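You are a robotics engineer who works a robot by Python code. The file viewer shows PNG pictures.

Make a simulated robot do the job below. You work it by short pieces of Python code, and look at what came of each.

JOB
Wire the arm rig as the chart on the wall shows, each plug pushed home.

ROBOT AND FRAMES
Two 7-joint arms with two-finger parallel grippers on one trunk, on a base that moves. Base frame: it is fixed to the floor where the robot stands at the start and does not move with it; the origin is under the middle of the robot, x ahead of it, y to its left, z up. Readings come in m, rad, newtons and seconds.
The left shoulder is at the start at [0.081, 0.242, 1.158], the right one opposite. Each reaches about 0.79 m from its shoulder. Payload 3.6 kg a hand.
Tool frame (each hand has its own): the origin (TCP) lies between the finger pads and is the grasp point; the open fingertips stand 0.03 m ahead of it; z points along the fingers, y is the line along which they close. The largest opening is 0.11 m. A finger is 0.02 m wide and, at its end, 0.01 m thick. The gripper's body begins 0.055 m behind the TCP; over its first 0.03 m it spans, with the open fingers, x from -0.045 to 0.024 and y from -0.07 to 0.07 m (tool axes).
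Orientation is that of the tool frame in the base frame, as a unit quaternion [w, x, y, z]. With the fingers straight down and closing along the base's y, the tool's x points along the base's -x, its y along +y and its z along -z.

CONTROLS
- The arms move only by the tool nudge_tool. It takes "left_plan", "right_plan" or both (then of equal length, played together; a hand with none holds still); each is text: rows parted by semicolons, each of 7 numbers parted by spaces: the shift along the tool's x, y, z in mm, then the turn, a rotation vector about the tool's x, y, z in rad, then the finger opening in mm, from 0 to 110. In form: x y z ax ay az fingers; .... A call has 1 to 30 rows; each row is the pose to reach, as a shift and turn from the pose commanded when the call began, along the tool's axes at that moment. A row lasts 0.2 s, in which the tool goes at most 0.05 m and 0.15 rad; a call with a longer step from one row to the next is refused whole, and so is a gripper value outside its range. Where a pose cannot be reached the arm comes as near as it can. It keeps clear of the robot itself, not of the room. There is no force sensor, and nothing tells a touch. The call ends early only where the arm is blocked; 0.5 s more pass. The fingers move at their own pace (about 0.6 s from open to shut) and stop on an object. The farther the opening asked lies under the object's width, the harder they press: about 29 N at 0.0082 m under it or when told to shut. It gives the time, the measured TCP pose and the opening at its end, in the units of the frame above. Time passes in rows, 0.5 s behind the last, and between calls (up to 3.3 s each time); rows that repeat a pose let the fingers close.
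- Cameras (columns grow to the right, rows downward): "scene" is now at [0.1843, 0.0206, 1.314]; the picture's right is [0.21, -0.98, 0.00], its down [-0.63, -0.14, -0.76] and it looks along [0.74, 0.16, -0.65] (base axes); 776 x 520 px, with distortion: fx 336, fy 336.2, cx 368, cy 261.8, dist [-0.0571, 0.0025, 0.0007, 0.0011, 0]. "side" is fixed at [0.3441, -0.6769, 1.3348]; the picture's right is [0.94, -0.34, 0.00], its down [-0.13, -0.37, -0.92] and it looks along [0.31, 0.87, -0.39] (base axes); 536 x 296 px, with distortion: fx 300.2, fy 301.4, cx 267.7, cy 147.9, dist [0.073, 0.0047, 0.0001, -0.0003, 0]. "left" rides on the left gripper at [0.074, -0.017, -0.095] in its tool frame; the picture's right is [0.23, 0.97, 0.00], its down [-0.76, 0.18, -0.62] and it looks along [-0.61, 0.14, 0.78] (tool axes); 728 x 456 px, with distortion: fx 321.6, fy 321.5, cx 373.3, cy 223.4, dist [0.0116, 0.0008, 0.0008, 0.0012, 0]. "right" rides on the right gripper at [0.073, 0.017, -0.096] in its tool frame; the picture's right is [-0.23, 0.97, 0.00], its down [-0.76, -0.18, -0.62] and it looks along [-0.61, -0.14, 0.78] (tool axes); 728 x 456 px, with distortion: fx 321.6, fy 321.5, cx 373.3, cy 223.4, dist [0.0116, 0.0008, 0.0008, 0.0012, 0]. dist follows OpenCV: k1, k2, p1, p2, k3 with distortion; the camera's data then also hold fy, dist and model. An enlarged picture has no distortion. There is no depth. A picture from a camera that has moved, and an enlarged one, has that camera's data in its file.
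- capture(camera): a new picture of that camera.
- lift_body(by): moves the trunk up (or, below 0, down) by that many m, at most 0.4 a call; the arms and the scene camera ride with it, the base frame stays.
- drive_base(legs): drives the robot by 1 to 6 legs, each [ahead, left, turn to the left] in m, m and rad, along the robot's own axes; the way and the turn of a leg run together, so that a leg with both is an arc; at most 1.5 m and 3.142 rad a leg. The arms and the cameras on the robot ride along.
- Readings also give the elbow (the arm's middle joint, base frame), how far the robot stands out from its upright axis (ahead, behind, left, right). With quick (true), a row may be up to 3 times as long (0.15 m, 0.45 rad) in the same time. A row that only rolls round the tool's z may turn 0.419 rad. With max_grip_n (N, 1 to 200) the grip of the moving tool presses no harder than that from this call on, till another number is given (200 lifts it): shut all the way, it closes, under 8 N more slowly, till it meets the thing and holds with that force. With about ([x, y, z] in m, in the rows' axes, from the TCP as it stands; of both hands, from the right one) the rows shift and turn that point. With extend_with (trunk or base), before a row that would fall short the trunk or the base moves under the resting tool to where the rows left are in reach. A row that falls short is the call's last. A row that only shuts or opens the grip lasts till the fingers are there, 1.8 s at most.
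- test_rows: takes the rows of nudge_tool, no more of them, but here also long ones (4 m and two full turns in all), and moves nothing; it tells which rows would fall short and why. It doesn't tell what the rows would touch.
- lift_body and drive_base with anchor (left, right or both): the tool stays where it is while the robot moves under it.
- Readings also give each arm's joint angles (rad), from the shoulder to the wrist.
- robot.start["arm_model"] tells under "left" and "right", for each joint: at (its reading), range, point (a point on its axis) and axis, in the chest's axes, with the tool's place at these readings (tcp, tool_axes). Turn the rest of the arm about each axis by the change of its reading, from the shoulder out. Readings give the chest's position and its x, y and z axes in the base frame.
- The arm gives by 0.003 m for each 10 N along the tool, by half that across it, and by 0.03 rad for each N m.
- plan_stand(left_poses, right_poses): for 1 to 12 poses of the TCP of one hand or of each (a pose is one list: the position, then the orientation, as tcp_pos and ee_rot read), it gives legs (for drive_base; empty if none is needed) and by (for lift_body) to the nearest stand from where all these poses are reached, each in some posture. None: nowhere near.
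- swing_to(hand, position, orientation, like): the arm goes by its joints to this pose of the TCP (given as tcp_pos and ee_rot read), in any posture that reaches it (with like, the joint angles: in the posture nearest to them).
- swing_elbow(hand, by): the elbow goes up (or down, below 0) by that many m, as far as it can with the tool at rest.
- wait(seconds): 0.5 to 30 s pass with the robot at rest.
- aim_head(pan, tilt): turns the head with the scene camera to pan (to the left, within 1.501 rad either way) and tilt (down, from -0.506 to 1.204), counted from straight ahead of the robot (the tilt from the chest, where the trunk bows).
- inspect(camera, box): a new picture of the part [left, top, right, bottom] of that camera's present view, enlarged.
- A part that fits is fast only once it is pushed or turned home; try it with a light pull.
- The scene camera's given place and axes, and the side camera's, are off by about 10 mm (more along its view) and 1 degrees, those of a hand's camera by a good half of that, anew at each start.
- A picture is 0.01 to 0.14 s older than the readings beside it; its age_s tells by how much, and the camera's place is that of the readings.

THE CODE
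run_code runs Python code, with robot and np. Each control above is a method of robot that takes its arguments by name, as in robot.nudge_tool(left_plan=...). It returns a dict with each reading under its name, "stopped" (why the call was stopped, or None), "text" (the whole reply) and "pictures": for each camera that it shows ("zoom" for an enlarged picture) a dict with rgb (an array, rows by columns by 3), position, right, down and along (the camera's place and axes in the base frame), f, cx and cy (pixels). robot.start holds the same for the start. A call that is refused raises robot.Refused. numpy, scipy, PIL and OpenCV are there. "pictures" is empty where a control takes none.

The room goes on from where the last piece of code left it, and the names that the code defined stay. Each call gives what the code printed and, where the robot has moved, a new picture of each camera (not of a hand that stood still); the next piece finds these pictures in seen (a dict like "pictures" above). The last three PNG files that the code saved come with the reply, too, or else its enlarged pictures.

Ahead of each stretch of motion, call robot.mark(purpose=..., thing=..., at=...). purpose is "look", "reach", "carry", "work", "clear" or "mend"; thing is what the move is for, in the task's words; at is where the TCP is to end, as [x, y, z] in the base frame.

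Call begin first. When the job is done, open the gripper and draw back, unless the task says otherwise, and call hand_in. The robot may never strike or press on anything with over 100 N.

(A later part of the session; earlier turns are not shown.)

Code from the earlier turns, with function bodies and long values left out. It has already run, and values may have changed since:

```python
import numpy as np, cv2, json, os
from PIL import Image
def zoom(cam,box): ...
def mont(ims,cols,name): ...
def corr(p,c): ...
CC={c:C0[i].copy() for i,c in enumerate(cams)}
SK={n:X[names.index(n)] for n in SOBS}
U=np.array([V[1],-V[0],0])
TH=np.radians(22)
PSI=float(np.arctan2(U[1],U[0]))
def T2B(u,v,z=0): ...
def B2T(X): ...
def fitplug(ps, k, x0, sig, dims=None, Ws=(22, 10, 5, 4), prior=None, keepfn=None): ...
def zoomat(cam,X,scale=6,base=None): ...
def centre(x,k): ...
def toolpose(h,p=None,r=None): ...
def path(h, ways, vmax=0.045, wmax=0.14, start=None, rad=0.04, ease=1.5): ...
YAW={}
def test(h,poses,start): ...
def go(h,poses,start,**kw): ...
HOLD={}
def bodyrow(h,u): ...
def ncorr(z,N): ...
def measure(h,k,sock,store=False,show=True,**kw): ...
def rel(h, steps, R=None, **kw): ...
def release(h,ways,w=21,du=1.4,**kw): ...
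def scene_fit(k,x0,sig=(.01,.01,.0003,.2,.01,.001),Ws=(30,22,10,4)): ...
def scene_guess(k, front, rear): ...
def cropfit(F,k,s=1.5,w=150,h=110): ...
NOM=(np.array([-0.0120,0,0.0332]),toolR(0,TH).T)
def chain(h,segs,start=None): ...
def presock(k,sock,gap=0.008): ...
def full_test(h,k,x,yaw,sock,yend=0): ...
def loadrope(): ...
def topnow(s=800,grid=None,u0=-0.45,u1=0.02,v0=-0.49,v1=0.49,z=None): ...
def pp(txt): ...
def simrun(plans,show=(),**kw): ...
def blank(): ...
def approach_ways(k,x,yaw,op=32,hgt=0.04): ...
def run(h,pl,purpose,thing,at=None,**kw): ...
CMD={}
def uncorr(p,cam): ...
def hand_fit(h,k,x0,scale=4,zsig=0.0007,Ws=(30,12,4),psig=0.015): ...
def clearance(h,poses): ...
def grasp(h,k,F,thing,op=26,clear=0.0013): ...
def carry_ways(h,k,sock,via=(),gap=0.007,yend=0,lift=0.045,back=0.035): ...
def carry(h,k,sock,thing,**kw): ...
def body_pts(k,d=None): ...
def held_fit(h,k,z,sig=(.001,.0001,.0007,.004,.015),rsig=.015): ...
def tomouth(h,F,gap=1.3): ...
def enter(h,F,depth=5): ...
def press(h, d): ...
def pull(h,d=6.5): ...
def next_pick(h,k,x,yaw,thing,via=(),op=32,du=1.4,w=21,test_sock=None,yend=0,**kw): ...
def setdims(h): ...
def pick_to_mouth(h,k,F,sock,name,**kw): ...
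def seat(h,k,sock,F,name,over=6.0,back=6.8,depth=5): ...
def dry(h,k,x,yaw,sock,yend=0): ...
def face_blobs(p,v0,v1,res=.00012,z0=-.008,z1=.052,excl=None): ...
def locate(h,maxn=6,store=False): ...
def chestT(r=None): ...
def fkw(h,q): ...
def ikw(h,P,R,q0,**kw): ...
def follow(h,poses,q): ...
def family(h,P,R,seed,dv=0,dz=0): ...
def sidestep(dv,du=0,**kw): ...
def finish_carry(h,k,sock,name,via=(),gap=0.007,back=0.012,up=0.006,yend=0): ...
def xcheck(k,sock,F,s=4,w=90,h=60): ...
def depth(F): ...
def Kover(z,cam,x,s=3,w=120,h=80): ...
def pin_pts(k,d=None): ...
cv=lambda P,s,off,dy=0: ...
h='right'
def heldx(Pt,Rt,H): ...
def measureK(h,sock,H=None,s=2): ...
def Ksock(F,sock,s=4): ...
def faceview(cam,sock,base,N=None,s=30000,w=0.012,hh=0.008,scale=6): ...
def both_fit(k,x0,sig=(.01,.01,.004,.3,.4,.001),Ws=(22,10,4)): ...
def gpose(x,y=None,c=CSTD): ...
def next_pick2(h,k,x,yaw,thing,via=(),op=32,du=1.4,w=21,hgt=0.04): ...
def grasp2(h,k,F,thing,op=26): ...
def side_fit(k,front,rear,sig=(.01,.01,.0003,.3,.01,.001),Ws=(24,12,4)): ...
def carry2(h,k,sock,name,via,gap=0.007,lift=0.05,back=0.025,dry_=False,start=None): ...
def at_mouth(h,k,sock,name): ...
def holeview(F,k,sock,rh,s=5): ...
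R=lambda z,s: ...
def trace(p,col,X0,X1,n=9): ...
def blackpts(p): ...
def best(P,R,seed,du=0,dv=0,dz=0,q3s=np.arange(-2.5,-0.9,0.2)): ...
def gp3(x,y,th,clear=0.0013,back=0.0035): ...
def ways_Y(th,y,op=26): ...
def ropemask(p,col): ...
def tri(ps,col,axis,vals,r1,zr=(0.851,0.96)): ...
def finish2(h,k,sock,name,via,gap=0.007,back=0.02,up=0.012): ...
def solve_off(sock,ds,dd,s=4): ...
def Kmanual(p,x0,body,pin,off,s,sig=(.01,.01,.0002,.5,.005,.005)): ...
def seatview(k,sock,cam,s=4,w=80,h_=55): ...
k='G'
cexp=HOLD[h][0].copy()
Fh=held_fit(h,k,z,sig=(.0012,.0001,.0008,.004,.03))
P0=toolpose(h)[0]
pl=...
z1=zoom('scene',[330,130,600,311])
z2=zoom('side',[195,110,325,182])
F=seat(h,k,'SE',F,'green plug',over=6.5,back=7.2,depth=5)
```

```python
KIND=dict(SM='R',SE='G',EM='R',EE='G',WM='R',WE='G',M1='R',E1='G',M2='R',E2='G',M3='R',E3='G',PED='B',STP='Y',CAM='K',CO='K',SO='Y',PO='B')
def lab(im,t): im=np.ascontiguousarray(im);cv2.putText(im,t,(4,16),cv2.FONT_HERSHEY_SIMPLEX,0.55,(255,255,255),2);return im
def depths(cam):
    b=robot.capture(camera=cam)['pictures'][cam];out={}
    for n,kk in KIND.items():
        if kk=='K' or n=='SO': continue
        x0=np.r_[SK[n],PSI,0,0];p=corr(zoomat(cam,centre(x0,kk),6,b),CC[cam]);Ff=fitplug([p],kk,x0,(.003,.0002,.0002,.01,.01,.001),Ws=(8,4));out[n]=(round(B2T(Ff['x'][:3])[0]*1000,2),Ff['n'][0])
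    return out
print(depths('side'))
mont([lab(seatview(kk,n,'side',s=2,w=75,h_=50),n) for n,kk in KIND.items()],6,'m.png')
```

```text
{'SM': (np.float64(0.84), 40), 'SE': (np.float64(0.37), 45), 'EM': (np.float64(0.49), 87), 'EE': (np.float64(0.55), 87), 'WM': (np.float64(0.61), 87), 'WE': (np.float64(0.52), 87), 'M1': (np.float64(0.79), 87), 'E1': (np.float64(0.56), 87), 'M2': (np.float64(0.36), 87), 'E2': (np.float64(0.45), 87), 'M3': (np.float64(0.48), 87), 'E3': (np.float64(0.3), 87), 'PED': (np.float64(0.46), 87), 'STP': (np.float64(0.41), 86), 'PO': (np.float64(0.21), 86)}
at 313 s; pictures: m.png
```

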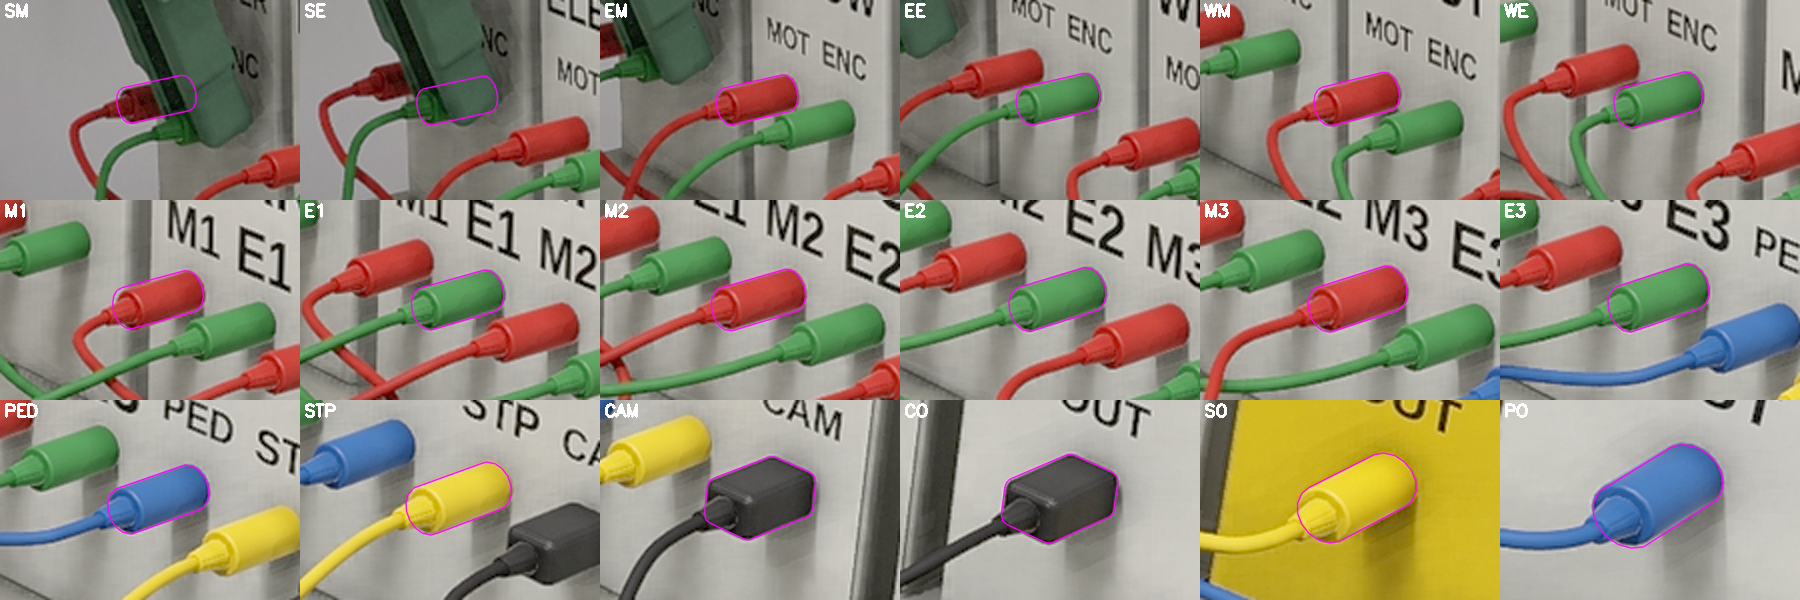

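```python
P0=toolpose(h)[0]
pl=release(h,[(P0-U*0.05+[0,0,0.065],YAW[h],TH,32),(T2B(-0.24,0.08,1.05),YAW[h],TH,45)],w=20,du=1.4,ease=2)
print(clearance(h,pl[0][4:]));r=run(h,pl,'clear','green plug in SHOULDER ENC')
print(depths('side'))
z1=zoom('scene',[265,110,545,298]);z2=zoom('side',[225,105,445,226]);z3=zoom('side',[285,10,420,125])
Image.fromarray(R(z1,2)).save('a.png');Image.fromarray(R(z2,3)).save('b.png');Image.fromarray(R(z3,2)).save('c.png')
```

```text
0.07800753638428877
t 316.6 right T [-0.2398  0.0793  1.0519] err mm [ 0.4 -0.6  1.9] rot [ 5. -4.  9.] grip 0.0443 q [ 2.04  1.03 -1.64  2.4   2.   -1.81  1.93] elbow [-0.4  -0.2   1.22]
{'SM': (np.float64(0.39), 5), 'SE': (np.float64(-1.58), 4), 'EM': (np.float64(0.49), 89), 'EE': (np.float64(0.53), 87), 'WM': (np.float64(0.6), 87), 'WE': (np.float64(0.53), 87), 'M1': (np.float64(0.77), 87), 'E1': (np.float64(0.57), 87), 'M2': (np.float64(0.34), 87), 'E2': (np.float64(0.44), 87), 'M3': (np.float64(0.47), 87), 'E3': (np.float64(0.28), 87), 'PED': (np.float64(0.46), 87), 'STP': (np.float64(0.36), 86), 'PO': (np.float64(0.21), 86)}
at 317 s; pictures: scene, right, side, a.png, b.png, c.png
```

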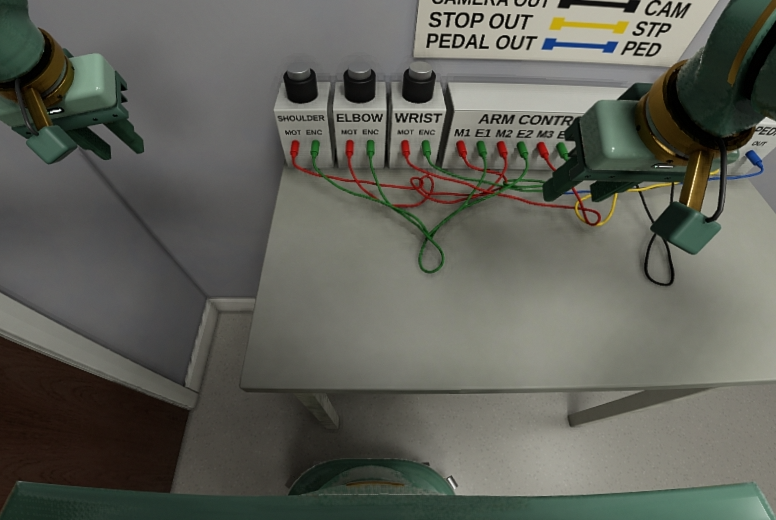

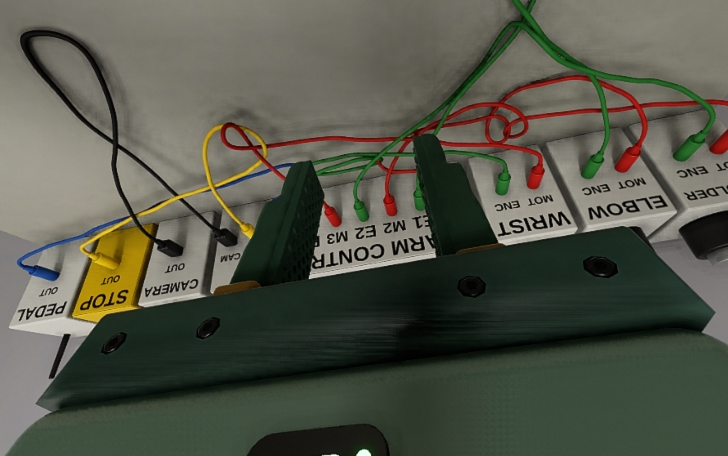

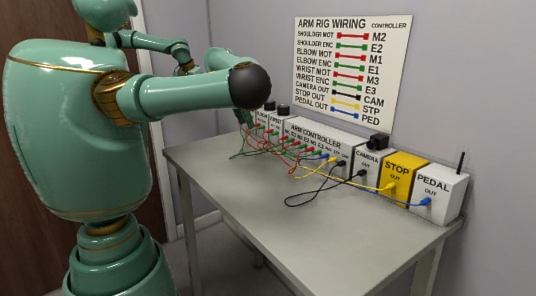

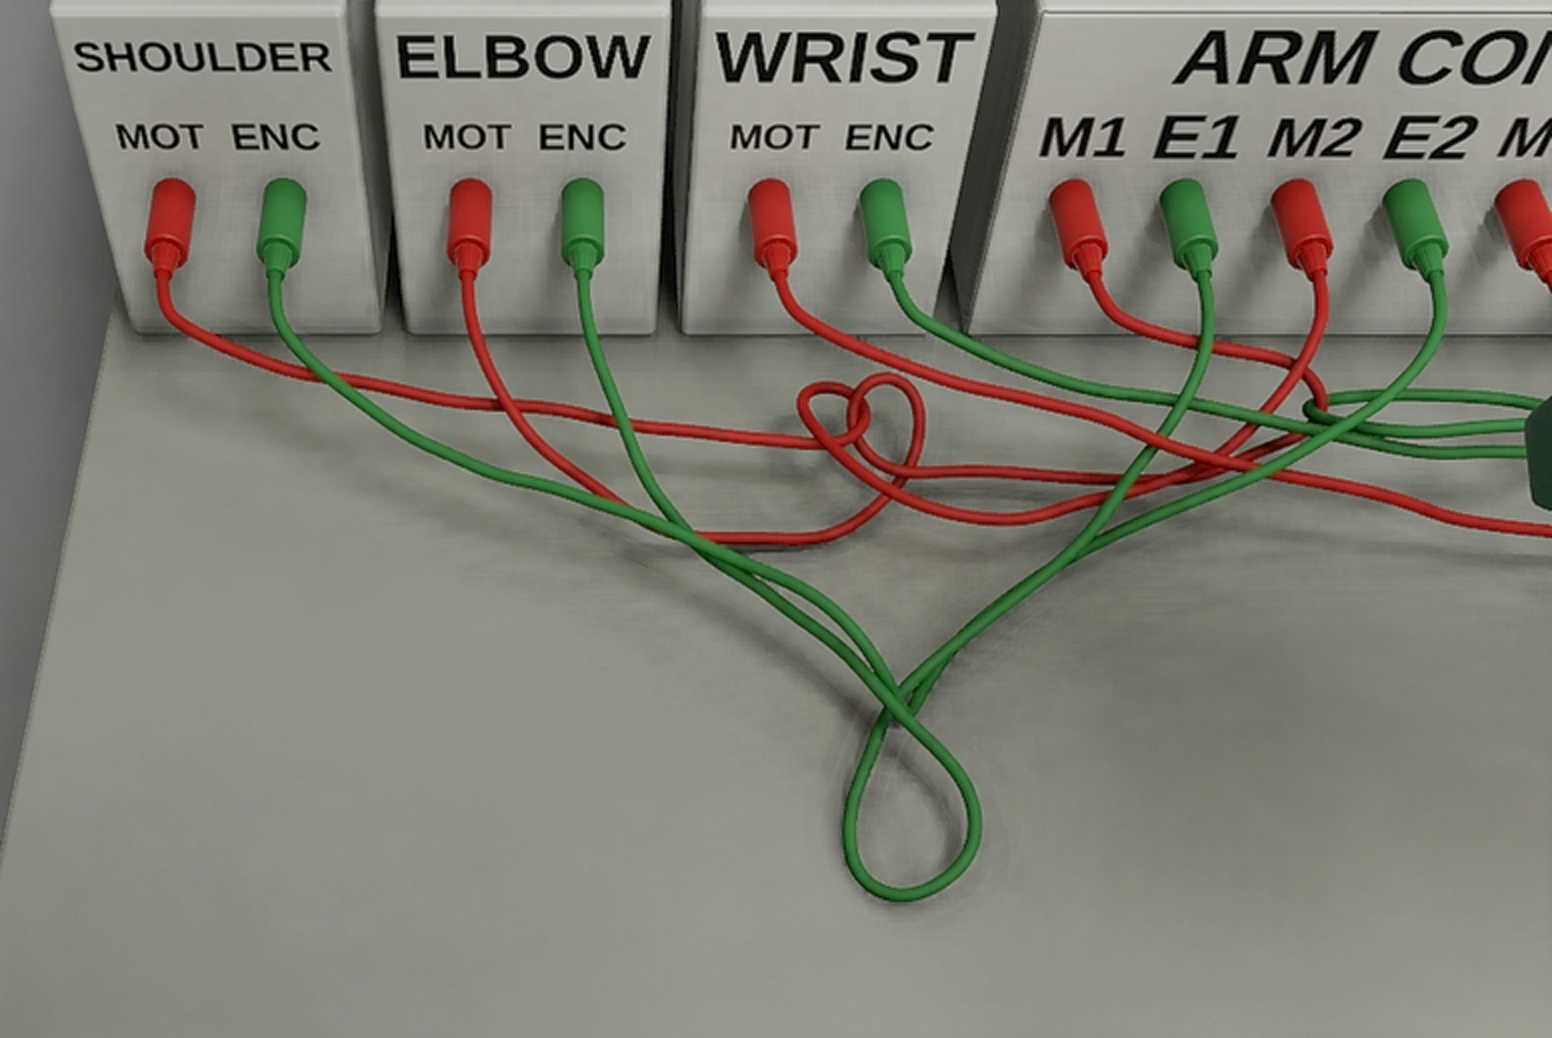

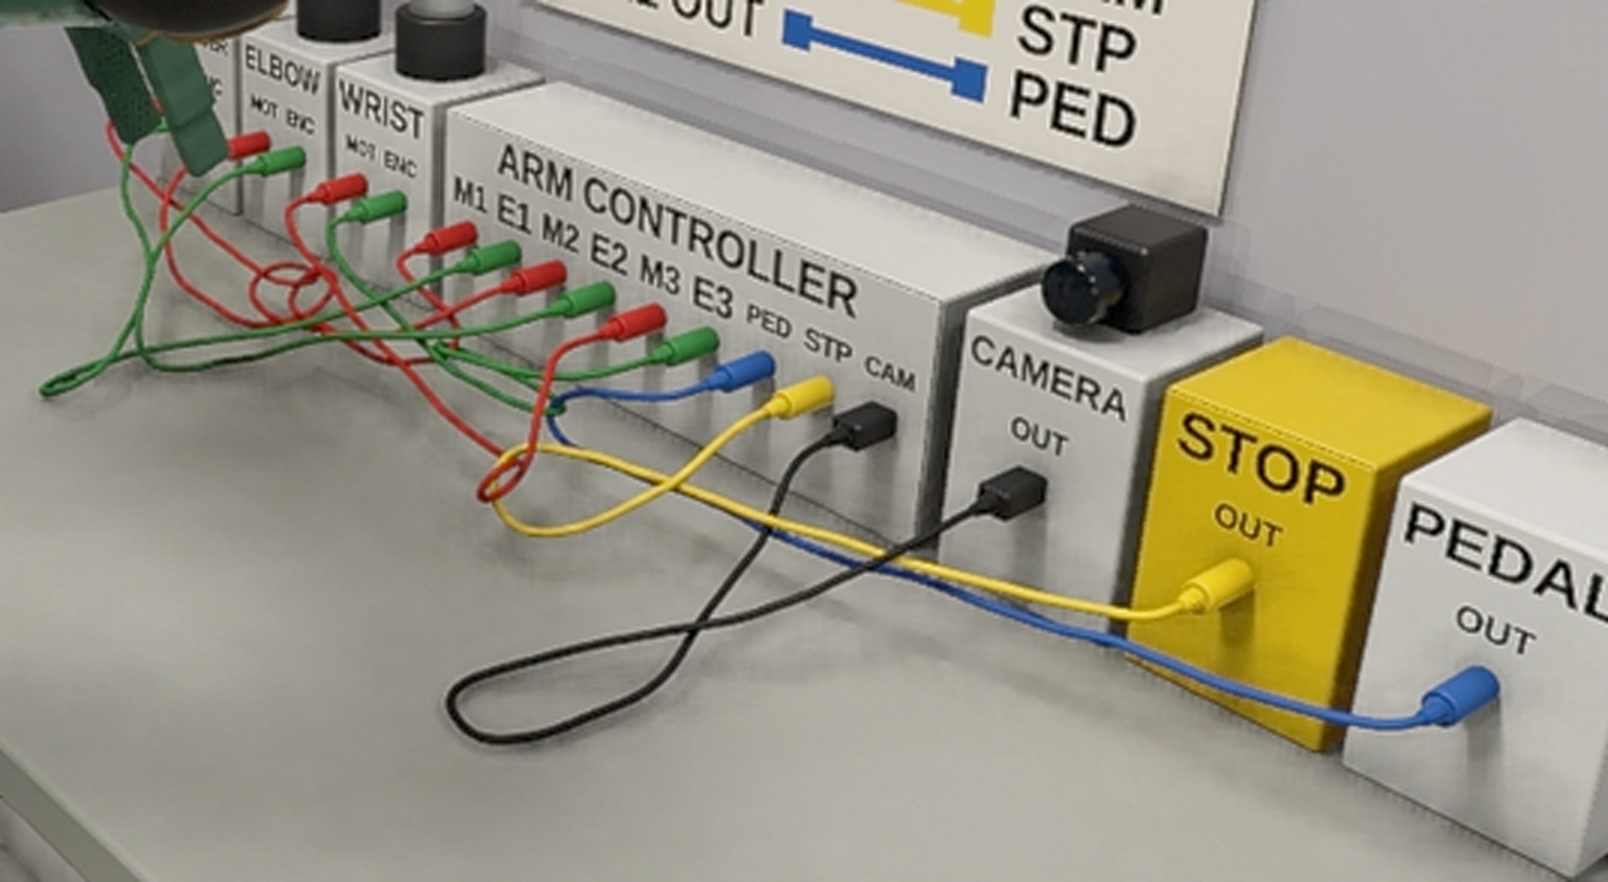

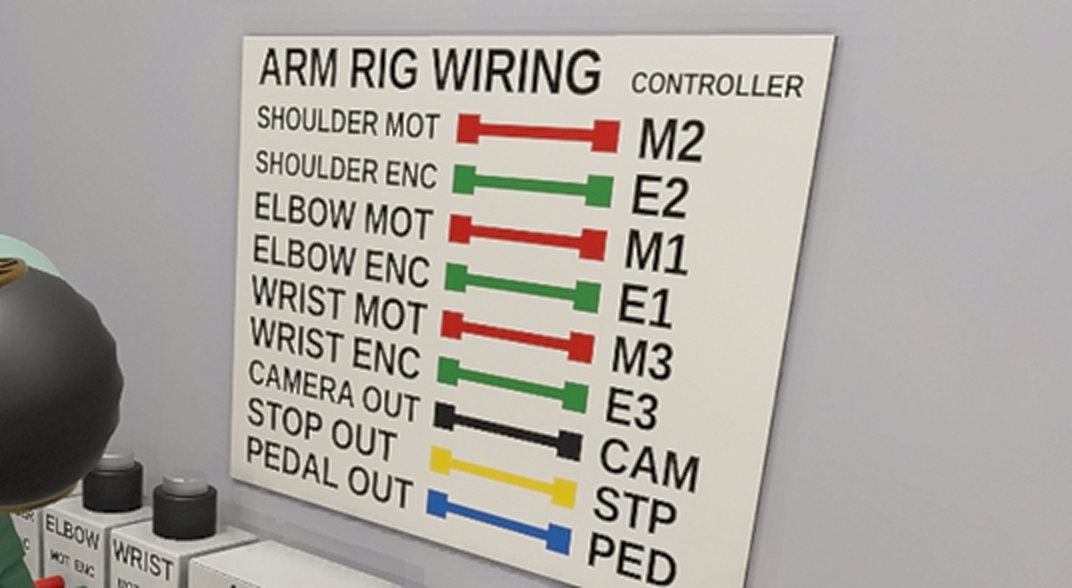

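```python
d=depths('scene');print({n:d[n] for n in('SM','SE','EM','EE','WM','WE','M1','E1','M2','E2')})
z1=zoom('scene',[400,145,530,232]);Image.fromarray(R(z1,2)).save('a.png')
```

```text
{'SM': (np.float64(0.72), 84), 'SE': (np.float64(0.69), 85), 'EM': (np.float64(0.52), 85), 'EE': (np.float64(0.7), 85), 'WM': (np.float64(0.43), 86), 'WE': (np.float64(0.49), 85), 'M1': (np.float64(0.21), 84), 'E1': (np.float64(0.58), 85), 'M2': (np.float64(0.74), 84), 'E2': (np.float64(0.8), 84)}
at 317 s; pictures: a.png
```

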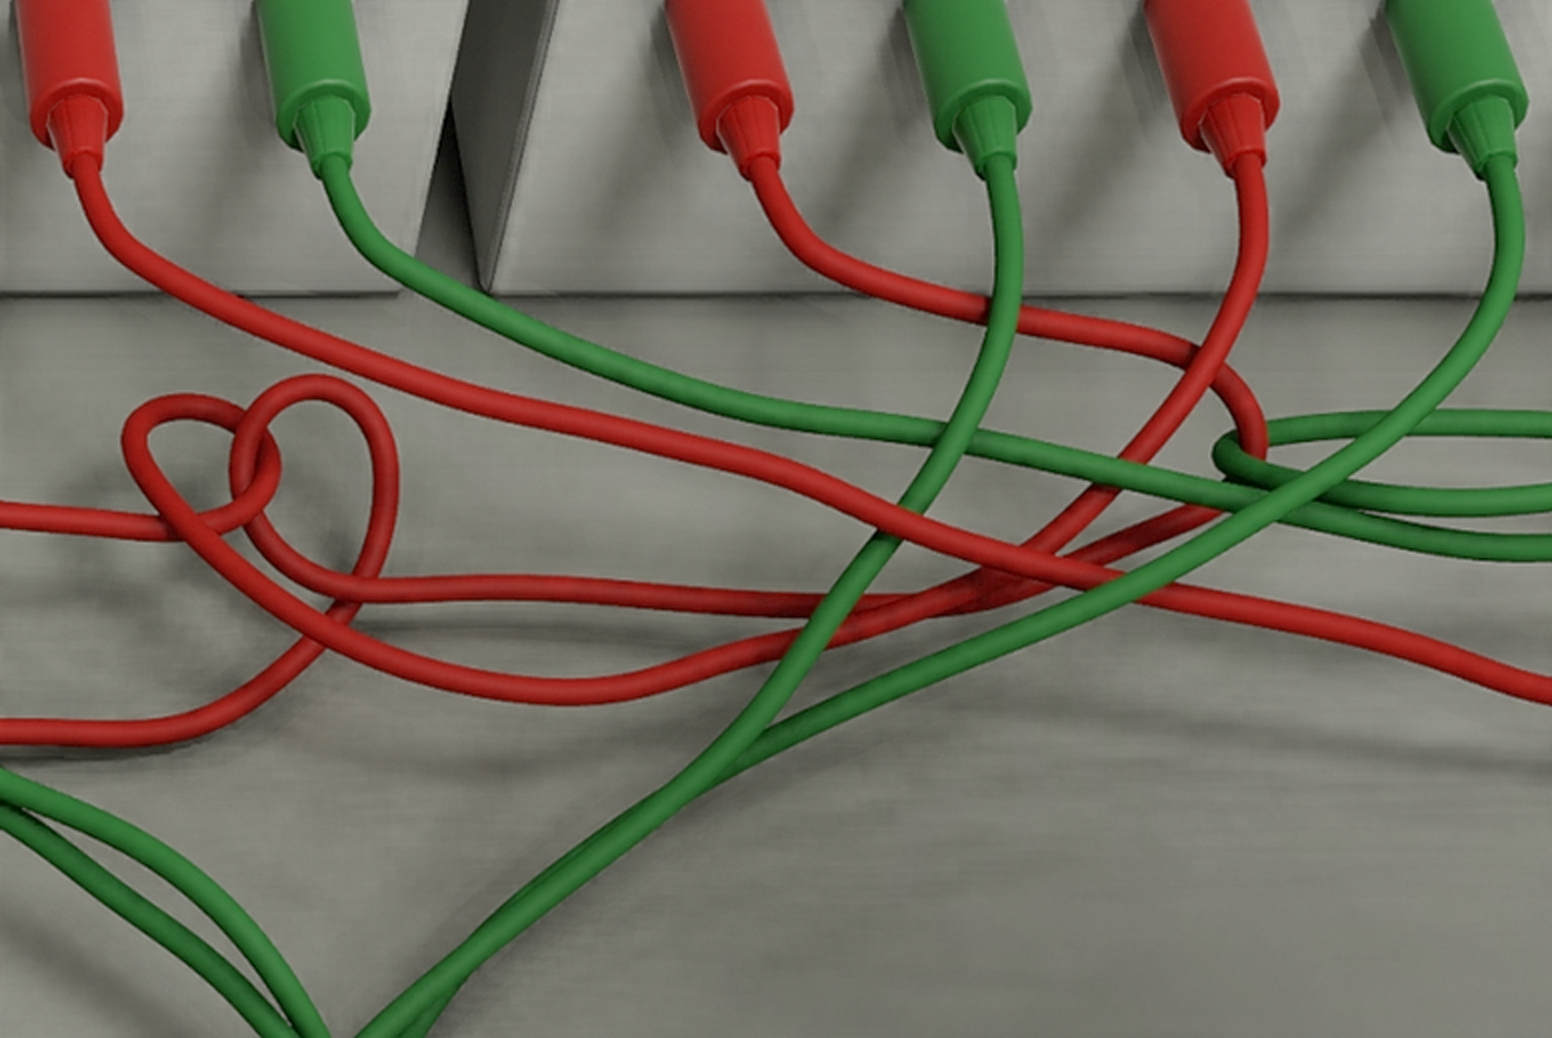

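Request:
hand_in()

```text
Handed in.
```

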